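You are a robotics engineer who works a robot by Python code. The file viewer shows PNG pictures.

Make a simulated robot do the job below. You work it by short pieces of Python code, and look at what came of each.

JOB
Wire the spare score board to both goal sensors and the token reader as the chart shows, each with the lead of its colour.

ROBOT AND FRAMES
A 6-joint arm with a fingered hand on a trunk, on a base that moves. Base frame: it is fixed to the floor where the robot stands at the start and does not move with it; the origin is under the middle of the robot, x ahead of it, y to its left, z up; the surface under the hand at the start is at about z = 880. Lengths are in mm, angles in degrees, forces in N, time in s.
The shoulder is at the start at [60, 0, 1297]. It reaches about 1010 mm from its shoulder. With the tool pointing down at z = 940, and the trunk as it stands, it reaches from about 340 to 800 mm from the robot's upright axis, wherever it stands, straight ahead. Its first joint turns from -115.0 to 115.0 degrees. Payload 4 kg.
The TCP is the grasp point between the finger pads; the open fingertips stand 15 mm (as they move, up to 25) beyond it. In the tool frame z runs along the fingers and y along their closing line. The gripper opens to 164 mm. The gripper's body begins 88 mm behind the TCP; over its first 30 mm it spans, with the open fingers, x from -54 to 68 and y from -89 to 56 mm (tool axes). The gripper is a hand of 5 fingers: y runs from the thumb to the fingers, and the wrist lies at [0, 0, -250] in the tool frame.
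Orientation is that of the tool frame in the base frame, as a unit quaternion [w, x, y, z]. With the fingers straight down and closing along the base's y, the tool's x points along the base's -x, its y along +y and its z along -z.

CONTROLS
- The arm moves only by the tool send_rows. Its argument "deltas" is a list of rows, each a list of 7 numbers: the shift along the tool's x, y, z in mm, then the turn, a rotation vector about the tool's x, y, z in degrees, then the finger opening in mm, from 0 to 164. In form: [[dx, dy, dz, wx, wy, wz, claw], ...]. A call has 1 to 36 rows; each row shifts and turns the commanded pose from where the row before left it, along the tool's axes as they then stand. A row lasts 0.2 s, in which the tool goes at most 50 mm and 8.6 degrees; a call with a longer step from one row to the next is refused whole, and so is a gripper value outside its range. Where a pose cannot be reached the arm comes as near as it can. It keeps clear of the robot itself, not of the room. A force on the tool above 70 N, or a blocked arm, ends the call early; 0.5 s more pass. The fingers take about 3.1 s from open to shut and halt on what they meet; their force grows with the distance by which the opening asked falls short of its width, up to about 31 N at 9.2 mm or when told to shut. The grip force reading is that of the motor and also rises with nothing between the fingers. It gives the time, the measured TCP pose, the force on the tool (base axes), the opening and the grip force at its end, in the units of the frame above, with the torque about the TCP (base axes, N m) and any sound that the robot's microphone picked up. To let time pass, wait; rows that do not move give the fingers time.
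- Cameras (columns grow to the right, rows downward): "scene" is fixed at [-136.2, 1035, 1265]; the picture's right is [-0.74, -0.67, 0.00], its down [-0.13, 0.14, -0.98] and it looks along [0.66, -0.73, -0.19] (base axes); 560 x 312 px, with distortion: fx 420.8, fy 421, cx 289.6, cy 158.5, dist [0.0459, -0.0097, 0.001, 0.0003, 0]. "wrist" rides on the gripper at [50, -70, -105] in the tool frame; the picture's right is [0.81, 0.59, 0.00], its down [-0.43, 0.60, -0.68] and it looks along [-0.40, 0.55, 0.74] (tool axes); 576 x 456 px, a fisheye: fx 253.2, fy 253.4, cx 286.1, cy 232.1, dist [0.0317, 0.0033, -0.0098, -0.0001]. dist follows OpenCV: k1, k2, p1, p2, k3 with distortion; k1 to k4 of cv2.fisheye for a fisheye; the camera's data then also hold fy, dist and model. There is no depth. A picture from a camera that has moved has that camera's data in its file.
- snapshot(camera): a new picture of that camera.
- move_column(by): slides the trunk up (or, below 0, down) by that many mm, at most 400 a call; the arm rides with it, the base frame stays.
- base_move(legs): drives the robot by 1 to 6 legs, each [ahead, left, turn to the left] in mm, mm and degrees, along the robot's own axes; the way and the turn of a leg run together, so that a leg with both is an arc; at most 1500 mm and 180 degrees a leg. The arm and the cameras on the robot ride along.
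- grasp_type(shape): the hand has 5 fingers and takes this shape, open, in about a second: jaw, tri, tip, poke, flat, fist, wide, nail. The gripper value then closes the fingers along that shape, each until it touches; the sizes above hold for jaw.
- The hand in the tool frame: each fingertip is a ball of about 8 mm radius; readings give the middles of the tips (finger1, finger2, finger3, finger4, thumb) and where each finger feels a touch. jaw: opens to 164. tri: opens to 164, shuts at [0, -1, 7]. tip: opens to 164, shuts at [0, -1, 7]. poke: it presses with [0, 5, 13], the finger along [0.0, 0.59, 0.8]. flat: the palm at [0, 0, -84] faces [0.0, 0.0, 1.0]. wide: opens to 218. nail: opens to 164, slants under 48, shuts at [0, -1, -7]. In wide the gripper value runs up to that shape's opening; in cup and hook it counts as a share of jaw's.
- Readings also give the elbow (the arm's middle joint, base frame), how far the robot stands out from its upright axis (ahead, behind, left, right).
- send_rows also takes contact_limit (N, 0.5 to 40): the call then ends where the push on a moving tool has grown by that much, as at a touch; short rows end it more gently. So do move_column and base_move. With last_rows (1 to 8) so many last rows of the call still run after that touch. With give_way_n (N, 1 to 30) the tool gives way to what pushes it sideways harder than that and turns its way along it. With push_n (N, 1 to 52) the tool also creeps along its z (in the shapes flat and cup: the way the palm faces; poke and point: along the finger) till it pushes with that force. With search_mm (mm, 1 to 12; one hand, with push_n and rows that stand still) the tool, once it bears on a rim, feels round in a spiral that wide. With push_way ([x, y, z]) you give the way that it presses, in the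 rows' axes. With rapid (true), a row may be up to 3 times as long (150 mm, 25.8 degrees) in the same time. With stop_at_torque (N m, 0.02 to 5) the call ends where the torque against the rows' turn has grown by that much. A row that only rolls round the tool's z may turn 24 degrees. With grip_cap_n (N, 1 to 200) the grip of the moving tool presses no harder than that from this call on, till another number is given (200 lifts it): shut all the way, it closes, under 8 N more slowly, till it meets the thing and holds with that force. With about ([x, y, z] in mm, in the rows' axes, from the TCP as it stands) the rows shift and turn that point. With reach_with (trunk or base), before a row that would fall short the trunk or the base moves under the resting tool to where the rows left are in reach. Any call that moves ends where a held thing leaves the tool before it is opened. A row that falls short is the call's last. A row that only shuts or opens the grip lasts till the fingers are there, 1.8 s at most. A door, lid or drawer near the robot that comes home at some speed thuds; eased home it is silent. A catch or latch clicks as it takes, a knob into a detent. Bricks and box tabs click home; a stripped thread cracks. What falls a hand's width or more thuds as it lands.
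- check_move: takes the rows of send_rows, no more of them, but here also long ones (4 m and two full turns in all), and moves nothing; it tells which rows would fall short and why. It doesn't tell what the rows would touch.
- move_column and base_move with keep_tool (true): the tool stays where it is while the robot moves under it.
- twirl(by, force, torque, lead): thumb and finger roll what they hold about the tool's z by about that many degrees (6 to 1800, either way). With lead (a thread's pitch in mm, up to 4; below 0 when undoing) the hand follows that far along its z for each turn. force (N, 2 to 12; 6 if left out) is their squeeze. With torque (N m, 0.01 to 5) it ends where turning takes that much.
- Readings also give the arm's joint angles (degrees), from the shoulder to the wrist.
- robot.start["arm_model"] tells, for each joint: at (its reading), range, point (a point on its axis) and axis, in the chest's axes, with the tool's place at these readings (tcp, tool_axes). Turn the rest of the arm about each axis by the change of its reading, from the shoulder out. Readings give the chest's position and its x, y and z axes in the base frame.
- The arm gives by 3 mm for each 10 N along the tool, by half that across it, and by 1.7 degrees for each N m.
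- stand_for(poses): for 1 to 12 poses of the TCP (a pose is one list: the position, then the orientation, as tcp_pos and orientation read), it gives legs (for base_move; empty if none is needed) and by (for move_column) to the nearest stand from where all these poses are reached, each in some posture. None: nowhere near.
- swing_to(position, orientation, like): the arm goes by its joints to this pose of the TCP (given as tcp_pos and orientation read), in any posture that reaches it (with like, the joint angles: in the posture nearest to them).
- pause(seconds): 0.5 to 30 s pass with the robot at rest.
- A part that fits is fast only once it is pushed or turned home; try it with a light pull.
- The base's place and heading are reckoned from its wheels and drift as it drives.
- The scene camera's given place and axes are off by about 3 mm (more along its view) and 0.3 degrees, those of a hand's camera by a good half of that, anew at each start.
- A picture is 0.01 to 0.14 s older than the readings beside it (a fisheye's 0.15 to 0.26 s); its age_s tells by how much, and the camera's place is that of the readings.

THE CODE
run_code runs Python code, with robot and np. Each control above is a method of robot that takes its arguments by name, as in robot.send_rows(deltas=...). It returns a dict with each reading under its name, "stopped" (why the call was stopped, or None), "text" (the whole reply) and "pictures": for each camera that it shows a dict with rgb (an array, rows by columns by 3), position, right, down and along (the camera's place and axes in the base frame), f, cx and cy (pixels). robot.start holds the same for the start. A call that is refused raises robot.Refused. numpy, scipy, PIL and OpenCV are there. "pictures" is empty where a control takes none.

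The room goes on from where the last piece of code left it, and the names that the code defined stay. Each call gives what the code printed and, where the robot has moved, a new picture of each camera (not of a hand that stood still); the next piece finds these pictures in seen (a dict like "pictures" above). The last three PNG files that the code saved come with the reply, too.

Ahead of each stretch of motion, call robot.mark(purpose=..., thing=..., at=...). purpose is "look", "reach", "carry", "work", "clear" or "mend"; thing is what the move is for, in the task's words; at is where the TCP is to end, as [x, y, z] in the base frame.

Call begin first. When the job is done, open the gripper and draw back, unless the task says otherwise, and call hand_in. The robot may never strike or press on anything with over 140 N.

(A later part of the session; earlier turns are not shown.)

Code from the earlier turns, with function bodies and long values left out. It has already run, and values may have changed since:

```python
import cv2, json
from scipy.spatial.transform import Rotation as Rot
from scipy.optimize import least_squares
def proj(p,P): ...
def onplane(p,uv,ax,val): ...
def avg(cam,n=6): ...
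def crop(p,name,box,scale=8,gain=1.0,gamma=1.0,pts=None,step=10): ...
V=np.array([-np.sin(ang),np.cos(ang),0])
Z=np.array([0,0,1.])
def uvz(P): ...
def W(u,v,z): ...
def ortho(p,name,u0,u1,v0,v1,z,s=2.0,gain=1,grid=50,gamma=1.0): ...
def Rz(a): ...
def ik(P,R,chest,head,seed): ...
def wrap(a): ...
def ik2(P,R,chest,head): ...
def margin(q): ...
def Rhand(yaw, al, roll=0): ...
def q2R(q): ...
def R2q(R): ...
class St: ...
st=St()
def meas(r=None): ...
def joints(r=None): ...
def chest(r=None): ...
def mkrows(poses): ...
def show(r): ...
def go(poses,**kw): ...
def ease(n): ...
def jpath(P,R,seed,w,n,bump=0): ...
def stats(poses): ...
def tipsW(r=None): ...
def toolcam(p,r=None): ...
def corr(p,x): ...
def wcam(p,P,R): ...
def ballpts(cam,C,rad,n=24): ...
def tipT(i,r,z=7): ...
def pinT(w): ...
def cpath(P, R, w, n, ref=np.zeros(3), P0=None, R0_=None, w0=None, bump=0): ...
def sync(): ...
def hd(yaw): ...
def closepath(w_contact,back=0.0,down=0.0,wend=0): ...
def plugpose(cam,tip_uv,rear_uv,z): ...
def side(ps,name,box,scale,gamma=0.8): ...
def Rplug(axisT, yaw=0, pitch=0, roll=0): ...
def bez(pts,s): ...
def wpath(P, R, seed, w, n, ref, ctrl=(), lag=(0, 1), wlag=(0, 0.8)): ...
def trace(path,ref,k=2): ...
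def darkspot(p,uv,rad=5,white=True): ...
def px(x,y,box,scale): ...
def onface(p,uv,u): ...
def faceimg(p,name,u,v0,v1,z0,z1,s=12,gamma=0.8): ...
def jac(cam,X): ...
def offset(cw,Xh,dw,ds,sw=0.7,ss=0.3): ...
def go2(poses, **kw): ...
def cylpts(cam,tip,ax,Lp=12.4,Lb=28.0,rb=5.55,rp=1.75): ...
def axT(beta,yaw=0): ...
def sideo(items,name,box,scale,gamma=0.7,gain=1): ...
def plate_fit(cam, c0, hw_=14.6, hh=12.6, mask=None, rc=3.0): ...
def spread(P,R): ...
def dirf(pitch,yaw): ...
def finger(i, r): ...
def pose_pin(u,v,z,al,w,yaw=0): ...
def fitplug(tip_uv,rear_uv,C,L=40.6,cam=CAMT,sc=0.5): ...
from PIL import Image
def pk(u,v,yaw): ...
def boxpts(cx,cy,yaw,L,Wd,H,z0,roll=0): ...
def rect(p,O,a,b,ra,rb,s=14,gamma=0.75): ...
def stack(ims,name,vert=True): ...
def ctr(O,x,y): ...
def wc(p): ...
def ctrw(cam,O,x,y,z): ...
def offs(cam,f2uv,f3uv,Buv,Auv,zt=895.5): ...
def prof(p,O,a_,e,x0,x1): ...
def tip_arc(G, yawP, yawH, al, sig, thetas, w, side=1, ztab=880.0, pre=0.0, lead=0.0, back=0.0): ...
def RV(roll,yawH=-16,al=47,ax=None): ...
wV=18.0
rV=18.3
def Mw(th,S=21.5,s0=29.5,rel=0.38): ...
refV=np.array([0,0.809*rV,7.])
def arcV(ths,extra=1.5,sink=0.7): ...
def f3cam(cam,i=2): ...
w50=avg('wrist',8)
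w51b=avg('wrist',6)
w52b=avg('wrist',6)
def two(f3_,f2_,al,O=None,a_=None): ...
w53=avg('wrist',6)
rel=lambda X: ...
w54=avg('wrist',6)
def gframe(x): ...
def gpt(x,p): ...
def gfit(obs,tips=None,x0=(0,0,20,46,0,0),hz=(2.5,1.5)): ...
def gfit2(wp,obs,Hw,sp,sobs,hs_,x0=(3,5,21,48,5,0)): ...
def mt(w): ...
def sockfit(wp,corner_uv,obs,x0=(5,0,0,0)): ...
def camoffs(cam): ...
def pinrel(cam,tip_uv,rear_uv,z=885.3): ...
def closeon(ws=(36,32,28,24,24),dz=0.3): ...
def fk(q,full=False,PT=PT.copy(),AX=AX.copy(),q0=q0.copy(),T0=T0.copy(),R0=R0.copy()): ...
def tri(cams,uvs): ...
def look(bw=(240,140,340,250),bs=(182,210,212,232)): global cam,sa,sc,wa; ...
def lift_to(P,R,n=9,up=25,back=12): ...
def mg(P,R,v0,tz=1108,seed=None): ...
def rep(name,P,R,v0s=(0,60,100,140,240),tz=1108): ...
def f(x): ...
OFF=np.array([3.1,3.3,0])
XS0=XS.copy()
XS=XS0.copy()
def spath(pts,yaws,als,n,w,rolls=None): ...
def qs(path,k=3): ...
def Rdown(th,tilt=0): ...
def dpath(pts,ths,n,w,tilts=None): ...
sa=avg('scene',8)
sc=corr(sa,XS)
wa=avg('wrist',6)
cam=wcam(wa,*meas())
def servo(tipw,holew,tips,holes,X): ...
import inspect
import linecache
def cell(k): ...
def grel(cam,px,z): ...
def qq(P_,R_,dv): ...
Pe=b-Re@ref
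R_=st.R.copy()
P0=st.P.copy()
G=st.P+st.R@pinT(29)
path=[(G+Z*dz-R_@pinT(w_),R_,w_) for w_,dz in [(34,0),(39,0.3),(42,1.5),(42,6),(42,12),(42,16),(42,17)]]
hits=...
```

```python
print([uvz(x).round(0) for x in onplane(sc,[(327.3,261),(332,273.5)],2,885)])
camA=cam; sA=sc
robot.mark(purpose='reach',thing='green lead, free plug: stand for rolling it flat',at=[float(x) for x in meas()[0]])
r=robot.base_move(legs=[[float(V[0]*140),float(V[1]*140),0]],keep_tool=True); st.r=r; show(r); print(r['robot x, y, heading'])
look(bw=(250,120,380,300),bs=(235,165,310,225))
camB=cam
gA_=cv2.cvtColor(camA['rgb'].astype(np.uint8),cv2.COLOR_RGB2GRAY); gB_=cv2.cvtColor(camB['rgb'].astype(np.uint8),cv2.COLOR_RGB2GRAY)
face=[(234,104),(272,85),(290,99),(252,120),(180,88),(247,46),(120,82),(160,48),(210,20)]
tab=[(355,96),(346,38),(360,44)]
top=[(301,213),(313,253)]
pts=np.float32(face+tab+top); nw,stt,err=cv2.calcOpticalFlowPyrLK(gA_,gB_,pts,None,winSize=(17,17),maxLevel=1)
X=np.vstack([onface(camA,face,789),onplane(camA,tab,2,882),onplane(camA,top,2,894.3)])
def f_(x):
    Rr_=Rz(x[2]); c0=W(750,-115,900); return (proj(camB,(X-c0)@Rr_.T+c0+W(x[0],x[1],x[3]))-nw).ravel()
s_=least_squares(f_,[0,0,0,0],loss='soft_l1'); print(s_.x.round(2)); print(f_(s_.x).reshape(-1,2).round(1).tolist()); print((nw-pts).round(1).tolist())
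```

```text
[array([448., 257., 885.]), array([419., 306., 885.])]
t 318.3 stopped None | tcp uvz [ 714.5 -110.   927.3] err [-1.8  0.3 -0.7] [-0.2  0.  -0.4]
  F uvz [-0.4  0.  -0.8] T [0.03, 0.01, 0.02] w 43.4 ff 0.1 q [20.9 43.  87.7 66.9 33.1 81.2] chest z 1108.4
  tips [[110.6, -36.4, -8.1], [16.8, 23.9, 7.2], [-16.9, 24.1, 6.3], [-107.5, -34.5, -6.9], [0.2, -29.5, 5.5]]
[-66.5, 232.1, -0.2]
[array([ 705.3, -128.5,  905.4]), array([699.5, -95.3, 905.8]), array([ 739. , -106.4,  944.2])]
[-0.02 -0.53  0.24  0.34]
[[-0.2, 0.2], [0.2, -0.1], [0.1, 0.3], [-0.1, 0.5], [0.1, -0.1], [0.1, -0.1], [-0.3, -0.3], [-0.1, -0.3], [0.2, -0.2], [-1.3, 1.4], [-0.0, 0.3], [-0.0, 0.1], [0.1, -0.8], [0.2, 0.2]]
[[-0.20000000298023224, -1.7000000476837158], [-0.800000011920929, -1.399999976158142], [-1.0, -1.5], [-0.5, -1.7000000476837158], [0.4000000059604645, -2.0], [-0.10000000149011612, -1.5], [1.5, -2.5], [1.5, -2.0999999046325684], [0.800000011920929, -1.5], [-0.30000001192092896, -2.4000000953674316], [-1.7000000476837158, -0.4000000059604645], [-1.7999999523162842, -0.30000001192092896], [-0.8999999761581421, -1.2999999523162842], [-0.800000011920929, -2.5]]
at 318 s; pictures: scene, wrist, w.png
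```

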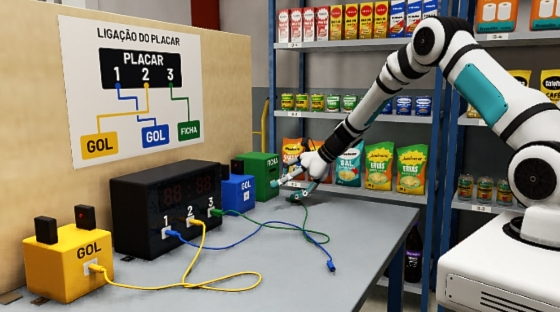

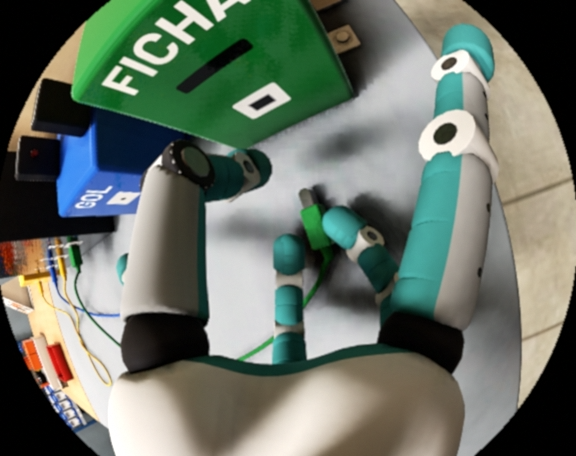

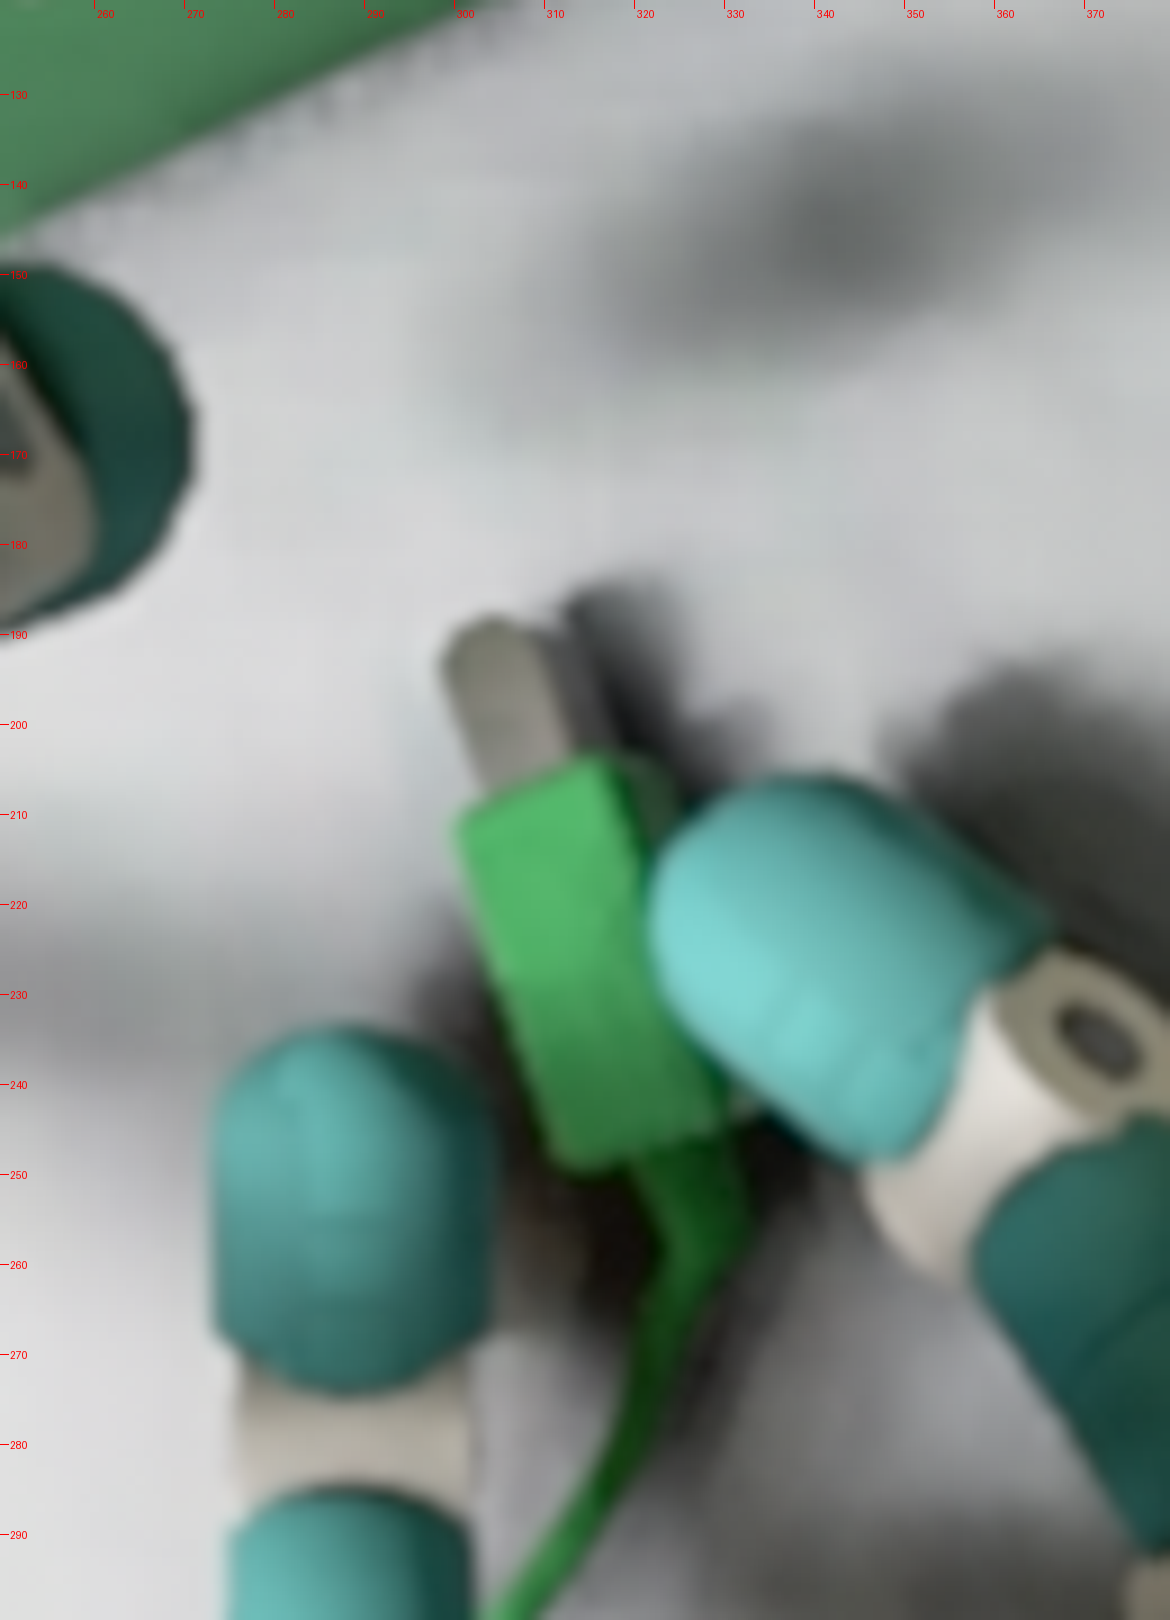

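```python
sync(); st.w=42
Cg,yg=grel(cam,[(299.7,210.5),(315.7,203),(312,250.5),(330.3,244.7)],894.3)
aP=hd(yg); bP=np.cross(Z,aP)
F3=st.P+st.R@tipT(2,42/2+8); T_=tipsW(); print('cmd-meas f3',uvz(F3-T_[2]).round(1))
F3t=Cg+bP*15.8-aP*2+(F3-T_[2]); F3t[2]=898.5+(F3-T_[2])[2]
R0_=st.R.copy(); R1=RV(-24.5,yawH=yg+8); rv=Rot.from_matrix(R1@R0_.T).as_rotvec(); path=[]
for s_,w_,k in [(0.08,42,0.1),(0.28,39,0.3),(0.52,35,0.55),(0.75,30,0.8),(0.92,24,0.95),(1,18,1)]:
    R_=Rot.from_rotvec(rv*s_).as_matrix()@R0_; r_=max(w_/2+8,rV)
    path.append((F3+(F3t-F3)*k+bP*1.5*np.sin(np.pi*s_*0.85)-R_@tipT(2,r_),R_,w_))
q=joints()
for P_,R_,w_ in path:
    q=ik(P_,R_,*chest(),q)[0]; r_=max(w_/2+8,rV)
    print(q.round(0),'f4',uvz(P_+R_@tipT(3,119,-11)).round(0),'f1',uvz(P_+R_@tipT(0,119,-11)).round(0),'f2',uvz(P_+R_@tipT(1,r_)).round(1),'f3',uvz(P_+R_@tipT(2,r_)).round(1))
stats(path)
```

```text
centre [ 707.3 -112.1  894.3] yaw 1.0 len 28.1 wid 12.6 f3 [-8.0, 16.0, 905.8] f2 [-2.8, -17.3, 905.4]
cmd-meas f3 [ 0.9  0.3 -0. ]
[20. 43. 88. 67. 31. 80.] f4 [716.   7. 956.] f1 [ 750. -217.  965.] f2 [ 706.1 -128.4  906.3] f3 [701.  -94.7 905. ]
[19. 41. 91. 69. 26. 76.] f4 [717.  12. 945.] f1 [ 751. -210.  972.] f2 [ 707.  -125.7  907.4] f3 [702.2 -94.  903.5]
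[17. 40. 93. 72. 20. 70.] f4 [717.  17. 931.] f1 [ 751. -201.  981.] f2 [ 708.2 -122.4  908.3] f3 [703.7 -93.6 901.7]
[15. 39. 96. 78. 14. 60.] f4 [717.  20. 916.] f1 [ 752. -192.  987.] f2 [ 709.3 -119.   908.4] f3 [705.2 -93.7 899.9]
[14. 39. 97. 90. 10. 47.] f4 [716.  21. 904.] f1 [ 751. -185.  990.] f2 [ 709.7 -115.6  907.7] f3 [706.1 -94.1 898.8]
[13. 39. 98. 98.  9. 37.] f4 [715.  21. 899.] f1 [ 750. -182.  992.] f2 [ 709.7 -113.7  907.3] f3 [706.4 -94.4 898.5]
n 6 max step 4.1 5.9
at 318 s; pictures: none, as the robot has not moved
```

```python
robot.mark(purpose='reach',thing='green lead, free plug, to roll it onto its broad side',at=[float(x) for x in path[-1][0]-Z*5])
r=go(path)
T_=tipsW(); print([uvz(t).round(1) for t in T_[[1,2,3]]])
e=(T_[2]-(Cg+bP*15.8-aP*2)); e[2]=0; print('f3 error',(e@aP).round(1),(e@bP).round(1))
cor=-bP*np.clip(e@bP,-2,2)*0.8
path=[(F3t+cor*min(d/2,1)-Z*d-R1@tipT(2,rV),R1,wV) for d in (1,2,3,4,5,6,7,8)]
r=go(path,contact_limit=2.5)
look(bw=(250,170,370,290),bs=(275,180,320,212))
crop(wa,'w.png',(250,170,370,290),scale=8,gamma=0.6)
```

```text
t 320.7 stopped None | tcp uvz [714.  -96.7 915.9] err [ 0.1  0.2 -0.5] [0.  0.2 0.2]
  F uvz [ 0.3  0.6 -0.8] T [0.0, 0.0, -0.01] w 17.8 ff 0.1 q [13.1 38.3 98.3 96.3  8.9 39.4] chest z 1108.4
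  tips [[107.9, -35.2, -7.2], [8.6, 13.1, 4.9], [-10.4, 12.9, 6.1], [-110.3, -35.1, -8.8], [0.4, -17.0, 6.2]]
   joints allow a turn about the tool's z of : [140.0, -210.0]
[array([ 709.3, -110.5,  908.4]), array([707.2, -93.6, 899.9]), array([715.6,  17.9, 897.2])]
f3 error 1.7 1.7
t 322.5 stopped stopped in row 7: the force on the tool changed by as much as was asked; the commanded pose now lies on the row's line, as far along as the tool got | tcp uvz [712.9 -97.6 912.2] err [-1.1  1.3  3.8] [0.  0.2 0.2]
  F uvz [-0.1 -0.1  2. ] T [-0.02, 0.02, 0.02] w 17.8 ff 0.0 q [13.3 38.7 98.2 98.3  9.  37.1] chest z 1108.4
  tips [[107.9, -35.2, -7.2], [9.9, 12.6, 6.8], [-10.4, 12.9, 6.1], [-113.0, -35.5, -9.6], [0.4, -17.0, 6.2]]
   touch : [None, [5.7, 13.9, 16.5], None, None, None]
   joints allow a turn about the tool's z of : [140.0, -210.0]
   stopped in row 7 : the force on the tool changed by as much as was asked; the commanded pose now lies on the row's line, as far along as the tool got
[array([ 710. , -112.8,  904.2]), array([706.1, -94.5, 896.2]), array([729.4, -92.6, 917.8])]
at 323 s; pictures: scene, wrist, s.png, w.png
```

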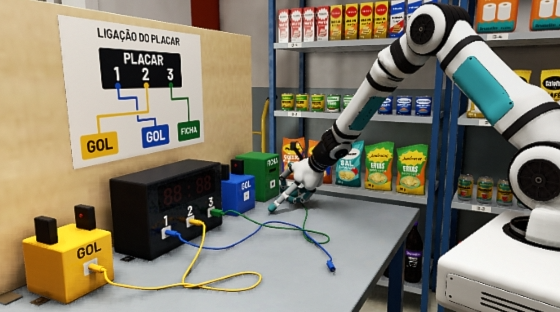

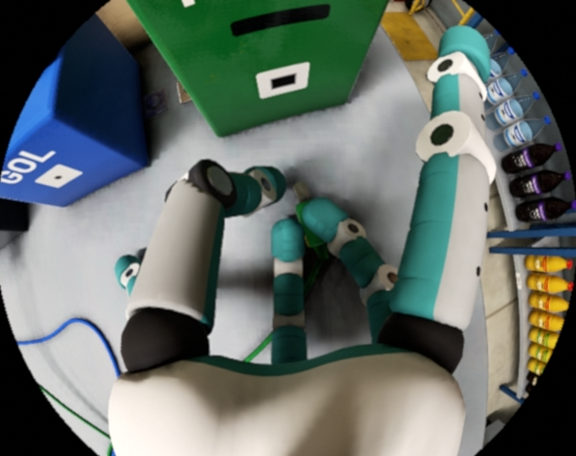

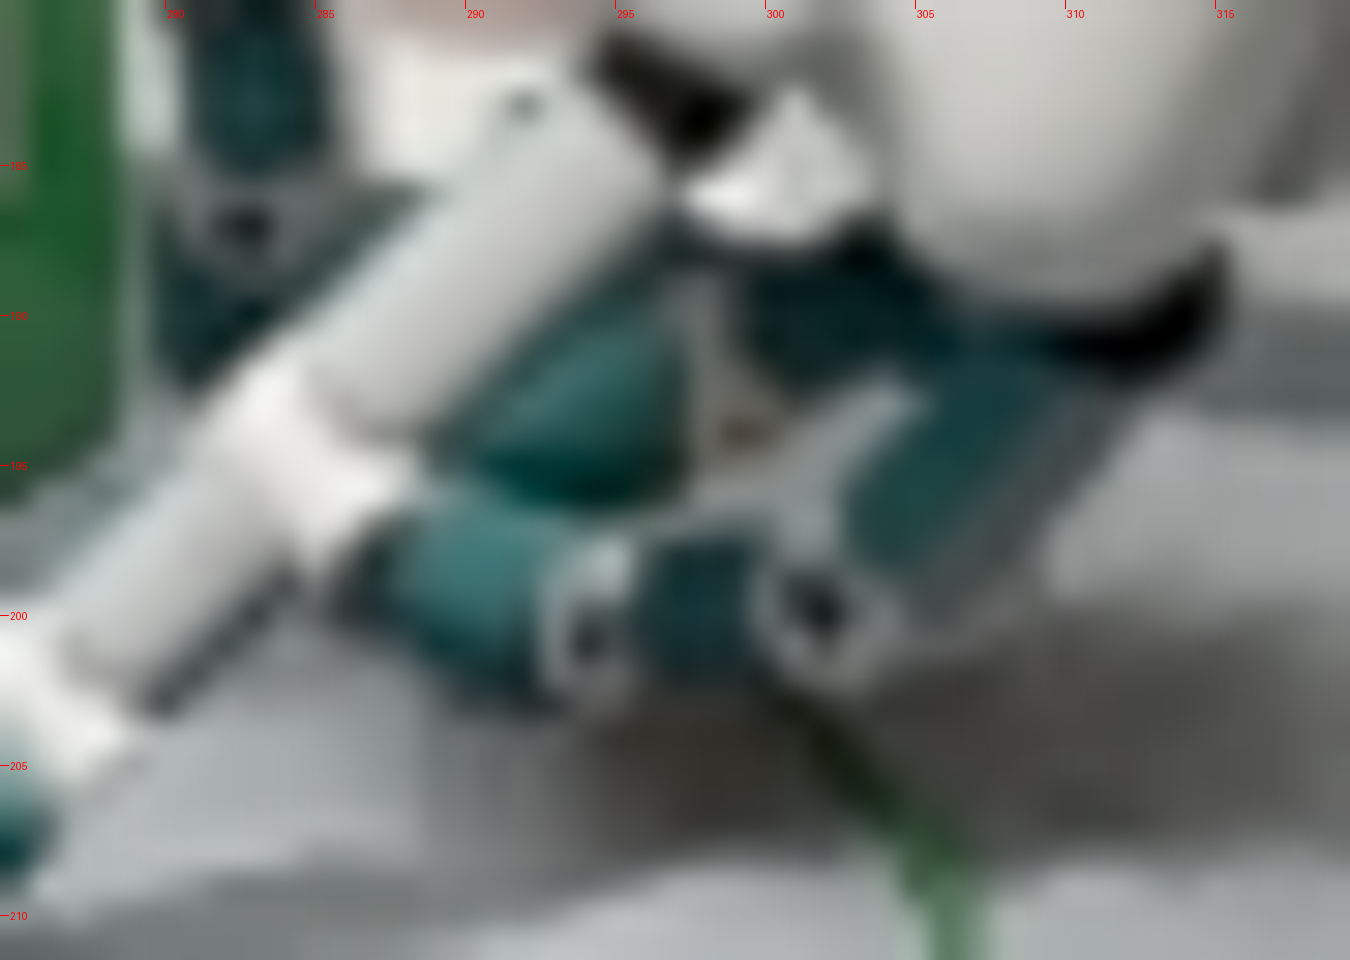

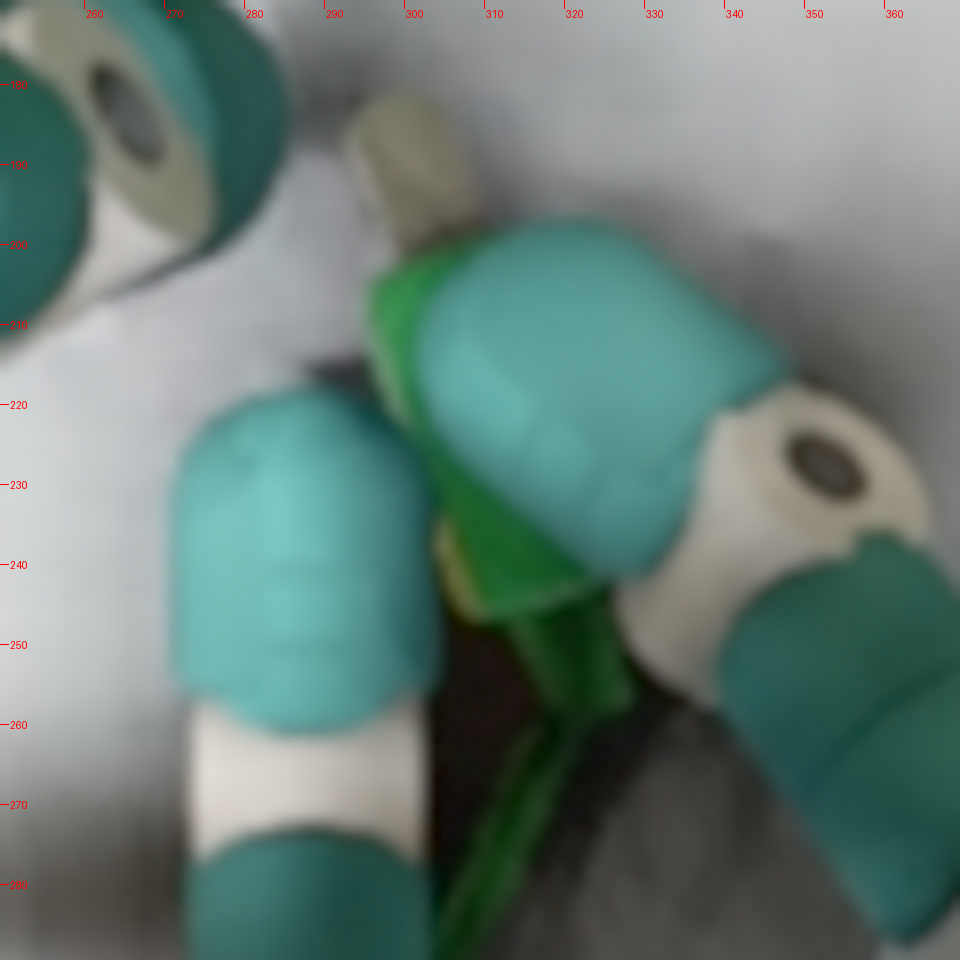

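```python
def side(ps,box,name,scale=6,gamma=0.6):
    ims=[]
    for p in ps:
        crop(p,'t.png',box,scale=scale,gamma=gamma); ims.append(Image.open('t.png').copy())
    stack(ims,name,False)
side([w50,wa],(260,175,350,275),'a1.png',8)
side([w51b,w52b],(260,165,350,275),'a2.png',8)
side([w53,w54],(260,165,350,275),'a3.png',8)
T_=tipsW(); print([[round(float((t-Cg)@e),1) for e in (aP,bP)]+[round(t[2],1)] for t in T_[[1,2,3]]], uvz(camoffs(cam)).round(1))
```

```text
[[2.2, -1.7, np.float64(904.2)], [-1.4, 16.6, np.float64(896.2)], [8.4, 130.7, np.float64(893.2)]] [-0.5 -0.9  0. ]
at 323 s; pictures: a2.png, t.png, a3.png
```

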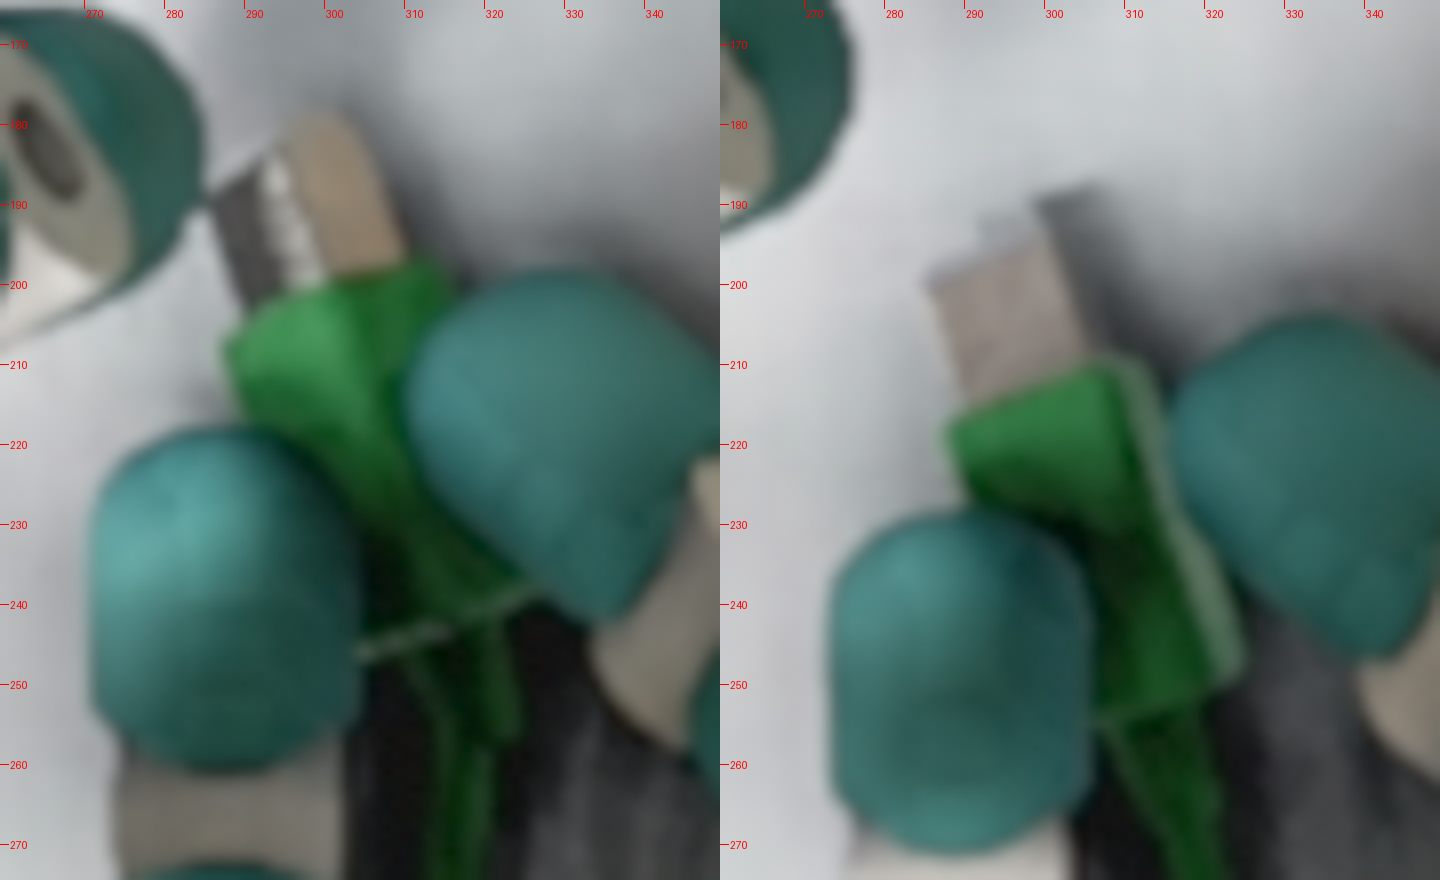

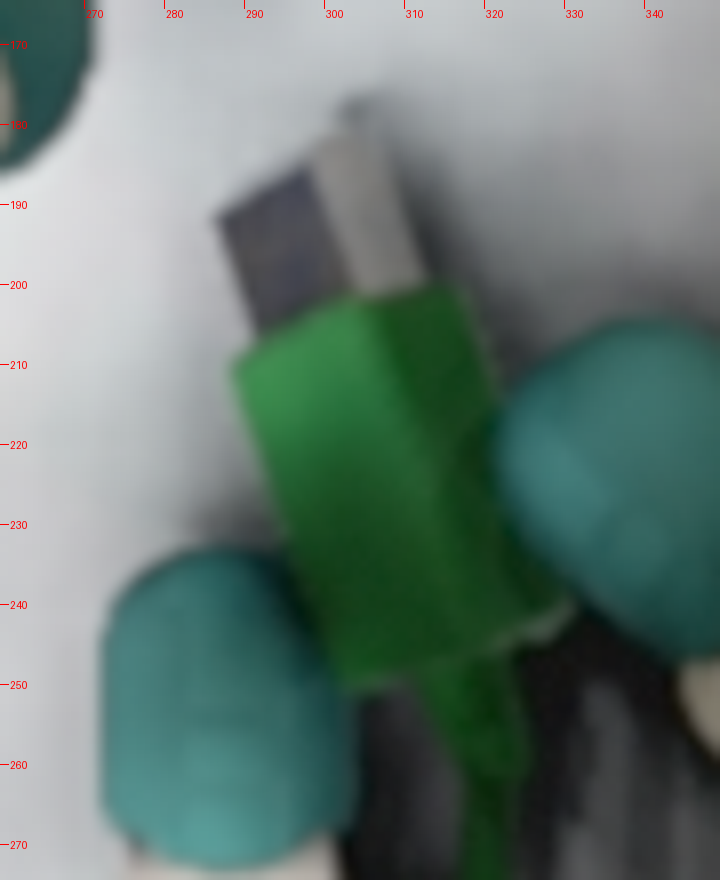

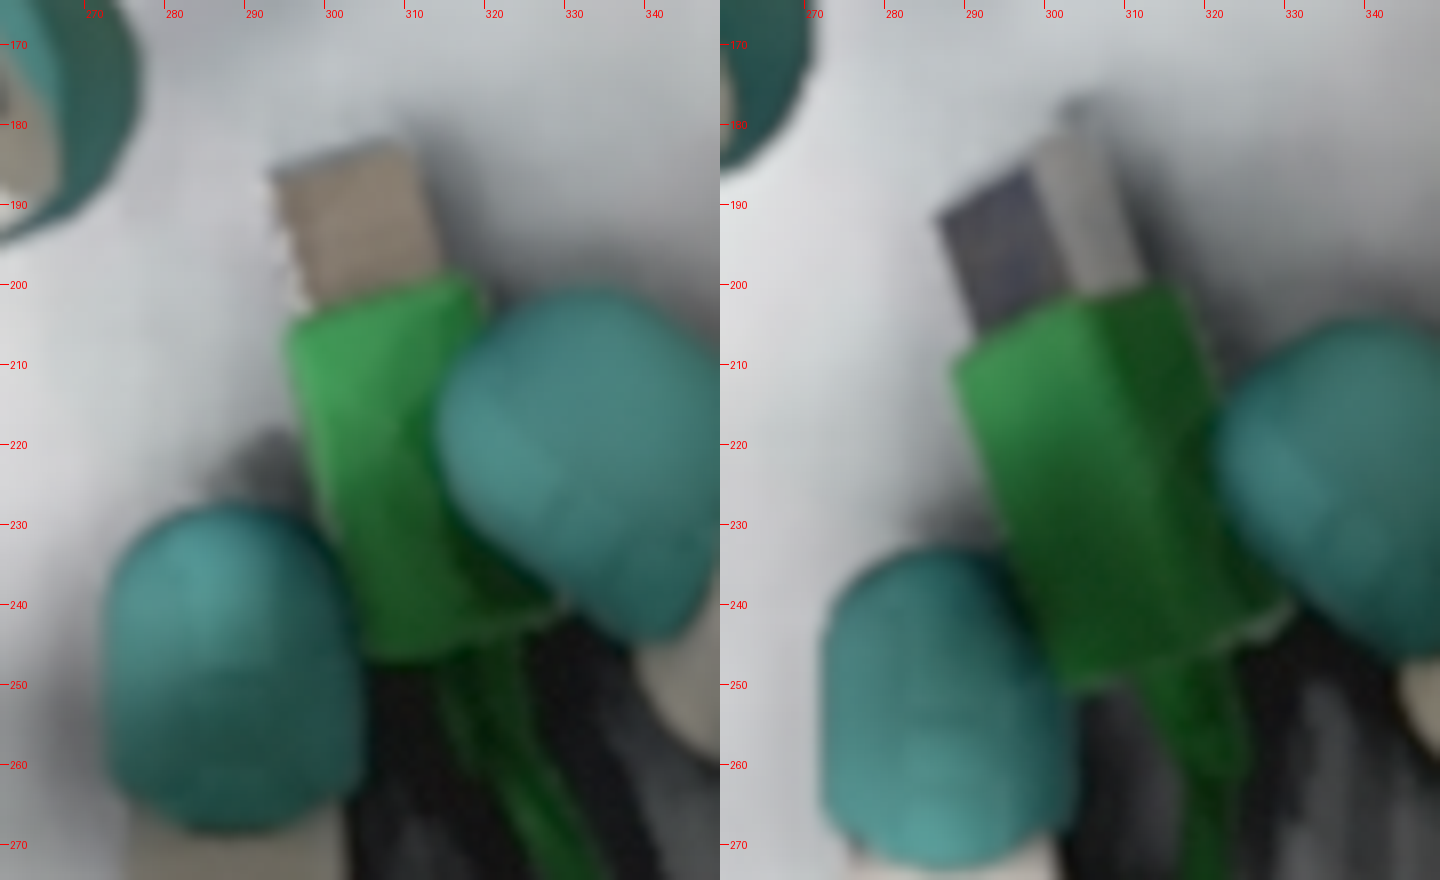

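View a1.png

```text
The path a1.png is not an absolute path, it should start with `/`. Maybe you meant /a1.png?
```

```python
side([w50,wa],(260,175,350,275),'a1.png',8)
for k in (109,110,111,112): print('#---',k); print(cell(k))
```

```text
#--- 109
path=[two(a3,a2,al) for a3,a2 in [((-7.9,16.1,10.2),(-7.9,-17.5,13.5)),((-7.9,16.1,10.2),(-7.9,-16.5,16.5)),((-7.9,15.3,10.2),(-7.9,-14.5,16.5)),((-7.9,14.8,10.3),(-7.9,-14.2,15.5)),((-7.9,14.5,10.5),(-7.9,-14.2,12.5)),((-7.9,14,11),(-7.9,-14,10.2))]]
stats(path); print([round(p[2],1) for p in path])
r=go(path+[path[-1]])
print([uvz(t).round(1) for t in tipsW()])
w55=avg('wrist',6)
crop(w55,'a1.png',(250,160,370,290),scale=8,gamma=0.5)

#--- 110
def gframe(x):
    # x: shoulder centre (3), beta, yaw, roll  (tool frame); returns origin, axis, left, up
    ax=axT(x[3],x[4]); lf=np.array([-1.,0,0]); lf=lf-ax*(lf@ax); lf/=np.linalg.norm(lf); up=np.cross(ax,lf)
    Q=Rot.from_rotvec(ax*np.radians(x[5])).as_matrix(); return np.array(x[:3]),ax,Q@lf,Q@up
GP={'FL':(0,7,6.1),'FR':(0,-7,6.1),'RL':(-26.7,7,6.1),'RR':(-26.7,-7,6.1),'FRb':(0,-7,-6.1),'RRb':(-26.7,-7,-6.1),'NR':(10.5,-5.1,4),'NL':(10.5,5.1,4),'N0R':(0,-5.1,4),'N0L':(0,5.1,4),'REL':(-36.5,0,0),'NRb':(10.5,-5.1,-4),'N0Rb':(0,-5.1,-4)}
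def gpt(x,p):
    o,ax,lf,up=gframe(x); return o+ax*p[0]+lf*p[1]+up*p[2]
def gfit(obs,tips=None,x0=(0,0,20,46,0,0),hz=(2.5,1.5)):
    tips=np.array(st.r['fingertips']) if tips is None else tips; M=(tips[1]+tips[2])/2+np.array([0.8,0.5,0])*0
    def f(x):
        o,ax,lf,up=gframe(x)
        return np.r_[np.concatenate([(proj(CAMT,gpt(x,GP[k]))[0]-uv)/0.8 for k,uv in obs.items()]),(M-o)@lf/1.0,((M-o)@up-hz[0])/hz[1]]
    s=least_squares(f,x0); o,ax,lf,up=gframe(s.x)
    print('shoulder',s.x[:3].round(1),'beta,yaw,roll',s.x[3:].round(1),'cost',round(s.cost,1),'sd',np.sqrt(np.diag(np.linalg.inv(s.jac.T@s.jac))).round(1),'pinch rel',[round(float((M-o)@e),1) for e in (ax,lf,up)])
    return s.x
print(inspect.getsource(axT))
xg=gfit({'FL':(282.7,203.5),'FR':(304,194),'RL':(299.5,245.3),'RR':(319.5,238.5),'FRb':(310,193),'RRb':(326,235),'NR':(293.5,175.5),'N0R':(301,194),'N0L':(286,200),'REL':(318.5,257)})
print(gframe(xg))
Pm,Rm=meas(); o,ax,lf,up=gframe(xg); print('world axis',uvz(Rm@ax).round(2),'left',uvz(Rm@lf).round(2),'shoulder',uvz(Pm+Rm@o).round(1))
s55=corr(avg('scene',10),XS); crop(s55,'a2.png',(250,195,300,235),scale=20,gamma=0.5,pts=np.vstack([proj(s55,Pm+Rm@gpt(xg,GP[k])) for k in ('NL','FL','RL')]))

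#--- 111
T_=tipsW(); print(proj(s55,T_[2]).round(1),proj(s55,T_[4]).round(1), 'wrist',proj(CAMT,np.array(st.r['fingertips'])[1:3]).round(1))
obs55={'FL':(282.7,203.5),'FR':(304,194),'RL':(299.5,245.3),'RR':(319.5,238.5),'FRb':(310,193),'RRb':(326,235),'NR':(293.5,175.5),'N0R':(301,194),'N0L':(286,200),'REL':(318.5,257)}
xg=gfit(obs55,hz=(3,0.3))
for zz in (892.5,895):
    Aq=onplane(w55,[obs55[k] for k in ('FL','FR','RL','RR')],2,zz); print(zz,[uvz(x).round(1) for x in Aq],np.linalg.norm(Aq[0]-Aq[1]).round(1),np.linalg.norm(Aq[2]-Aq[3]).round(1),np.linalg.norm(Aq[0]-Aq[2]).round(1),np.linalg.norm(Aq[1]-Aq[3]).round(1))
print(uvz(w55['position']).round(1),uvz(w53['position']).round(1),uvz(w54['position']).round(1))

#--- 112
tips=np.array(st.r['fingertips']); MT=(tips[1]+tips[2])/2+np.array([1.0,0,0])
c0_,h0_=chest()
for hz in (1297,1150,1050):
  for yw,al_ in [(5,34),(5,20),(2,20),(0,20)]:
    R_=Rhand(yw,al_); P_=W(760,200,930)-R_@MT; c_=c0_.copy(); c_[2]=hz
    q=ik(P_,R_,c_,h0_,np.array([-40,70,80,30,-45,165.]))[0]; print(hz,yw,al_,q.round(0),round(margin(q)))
at 323 s; pictures: t.png, a1.png
```

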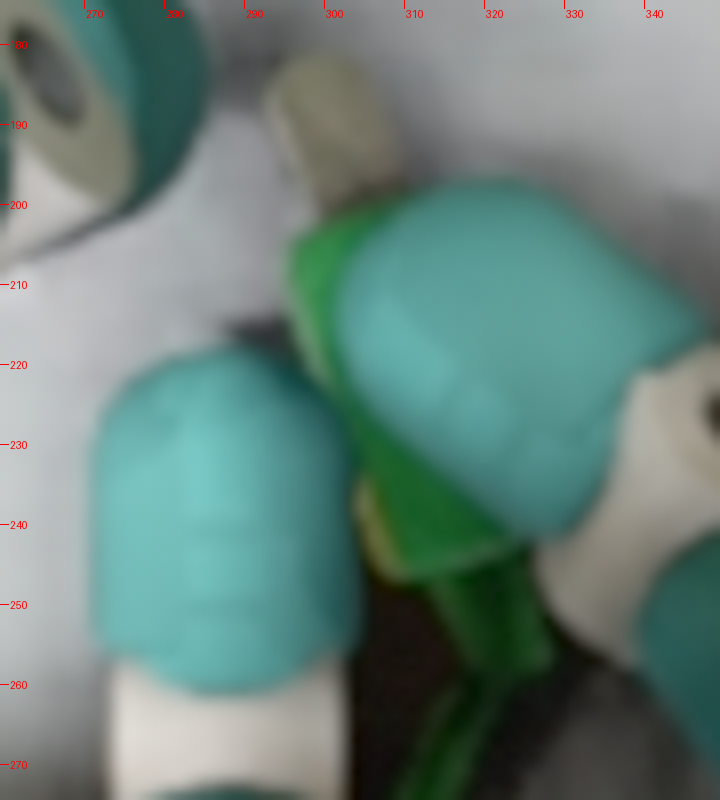

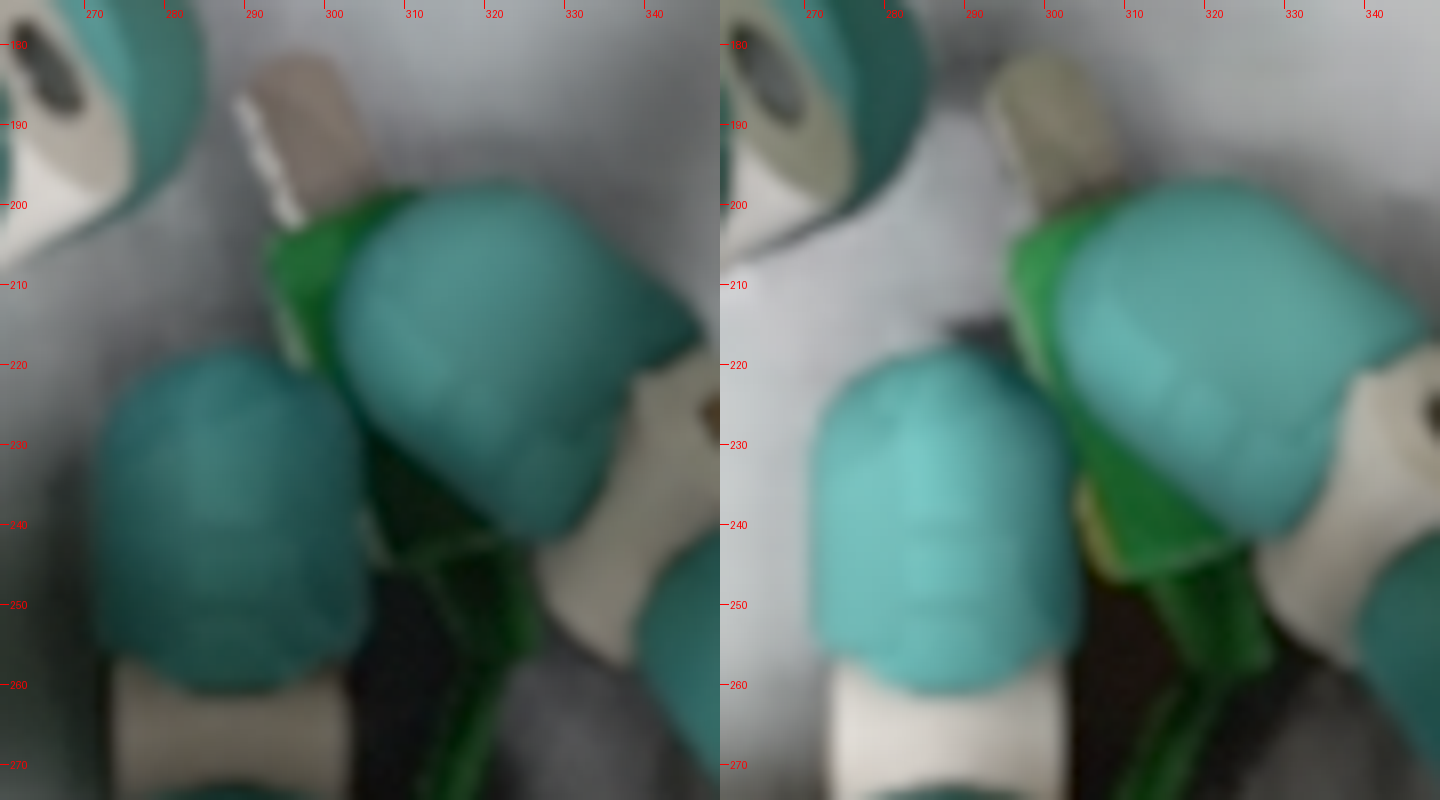

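```python
st.w=wV
MV0=st.P+st.R@refV; RV0=st.R.copy(); T0_=tipsW()
path=[(st.P-Z*1.2,st.R,wV)]+arcV([4,10,17,24,30],extra=2.3,sink=1.8)
robot.mark(purpose='work',thing='green lead, free plug, roll it onto its broad side',at=[float(x) for x in path[-1][0]])
r=go(path)
look(bw=(250,170,370,290),bs=(275,180,320,212))
T_=tipsW(); print([[round(float((t-Cg)@e),1) for e in (aP,bP)]+[round(float(t[2]),1)] for t in T_[[1,2,3]]])
side([w51b,wa],(260,170,350,275),'w.png',8)
```

```text
t 324.2 stopped None | tcp uvz [ 713.7 -115.7  916.3] err [ 0.5 -1.6  1.7] [ 0.2 -0.2 -0.3]
  F uvz [ 0.4 -2.5  5.5] T [-0.06, -0.03, -0.04] w 18.4 ff 0.0 q [19.7 43.  88.5 64.8 27.8 79.3] chest z 1108.0
  tips [[107.9, -35.2, -7.2], [12.6, 13.2, 6.5], [-9.6, 13.1, 5.9], [-112.8, -36.4, -10.8], [0.4, -17.0, 6.2]]
   touch : [None, [8.5, 15.2, 15.8], [-4.0, 14.1, 15.9], None, None]
   joints allow a turn about the tool's z of : [90.0, -250.0]
[array([ 710.6, -130.3,  903.9]), array([ 706.8, -108.5,  902.2]), array([ 730.2, -112.8,  923.2])]
[[2.4, -19.2, 903.9], [-1.0, 2.7, 902.2], [9.2, 112.3, 937.6]]
at 326 s; pictures: scene, wrist, s.png, t.png, w.png
```

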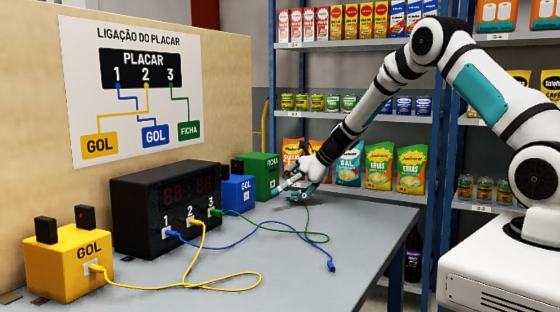

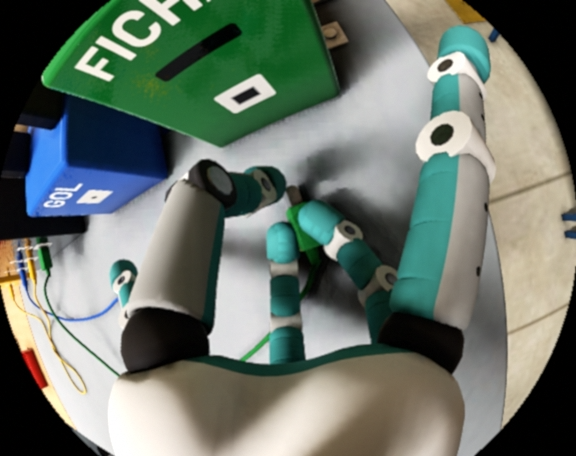

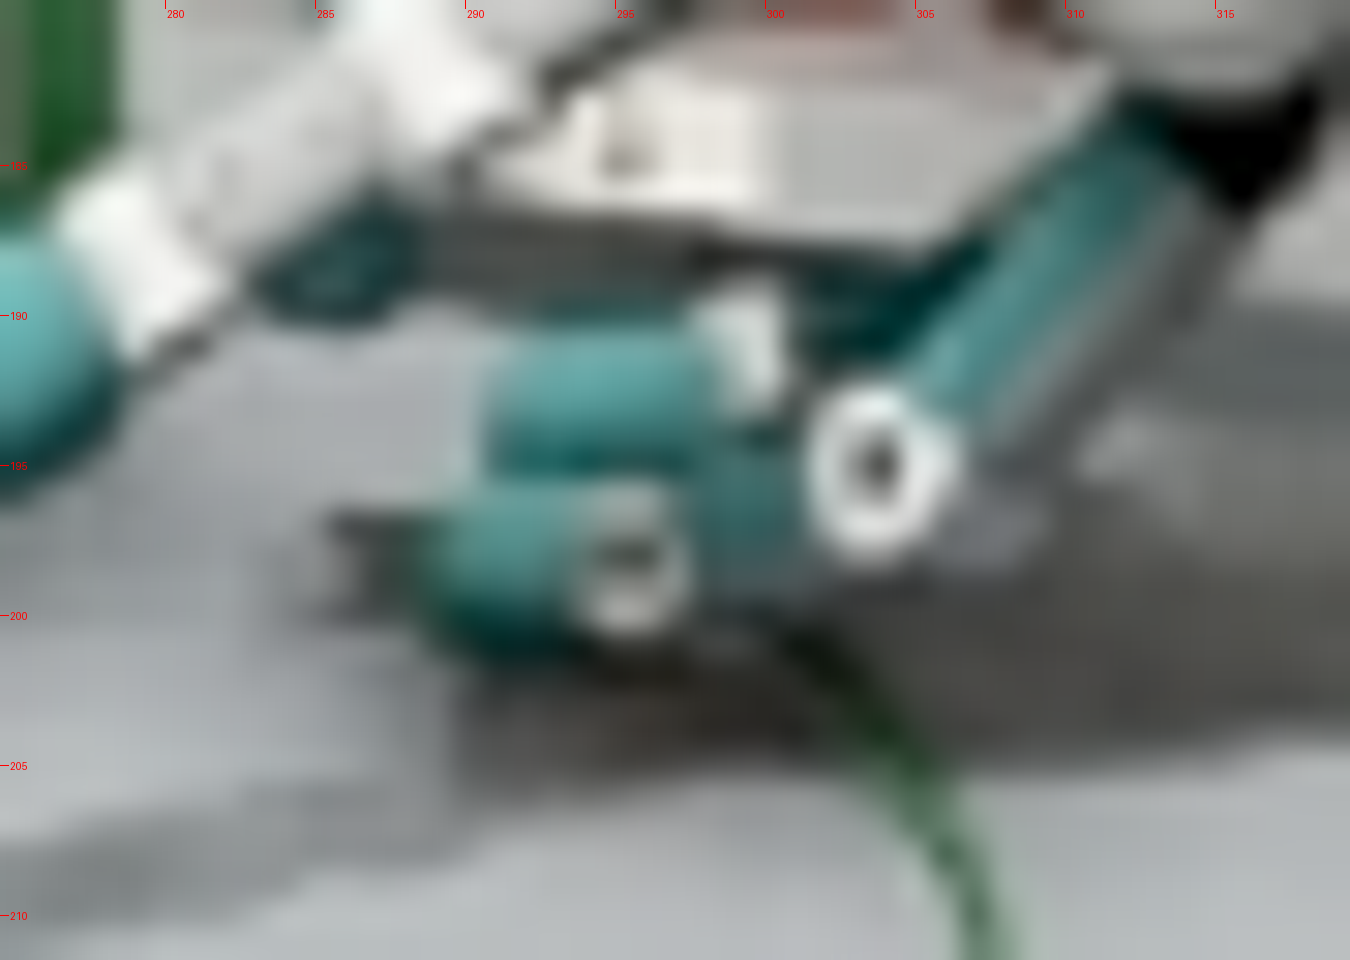

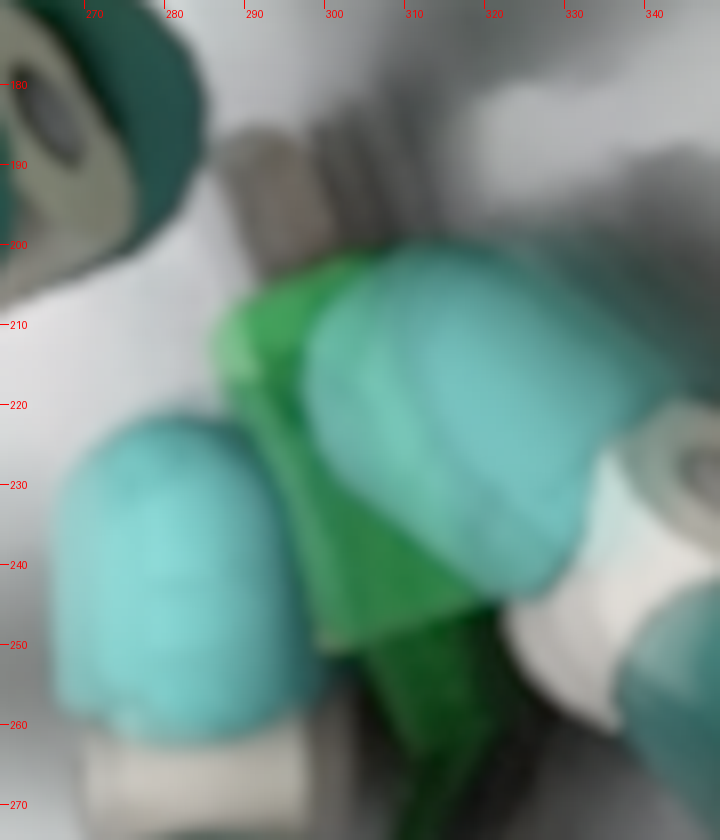

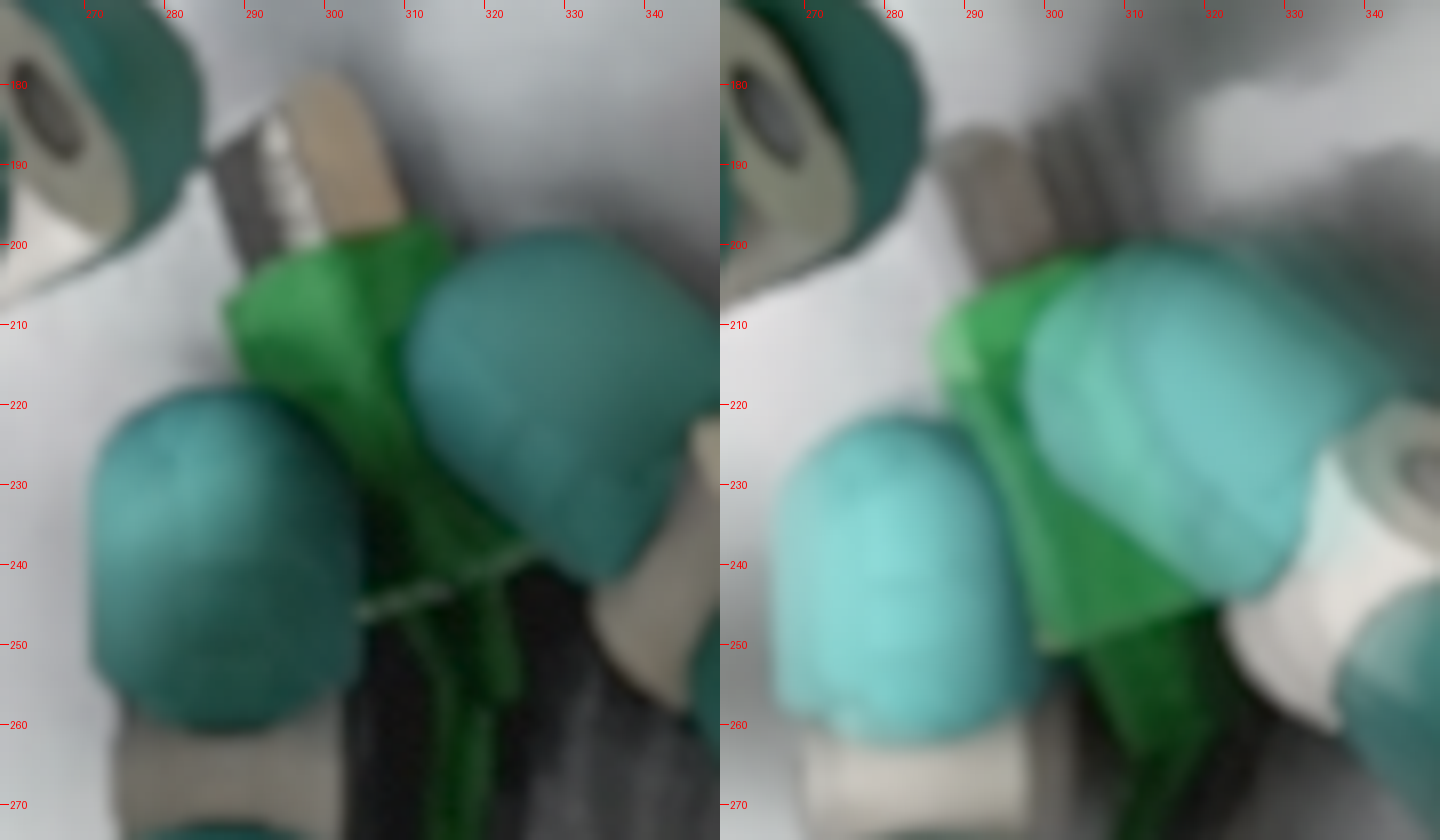

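```python
first=st.r['pictures']['wrist'] if st.r.get('pictures') and 'wrist' in st.r['pictures'] else None
r0=robot.snapshot(camera='wrist'); print(r0['text'][:900])
if 'fingertips' in r0: st.r=r0
look(bw=(250,170,370,290),bs=(275,180,320,212))
side(([first] if first is not None else [])+[wa],(260,170,350,275),'w.png',8)
```

```text
taken
[array([ 710.6, -130.3,  903.9]), array([ 706.8, -108.5,  902.2]), array([ 730.2, -112.8,  923.2])]
at 326 s; pictures: s.png, t.png, w.png
```

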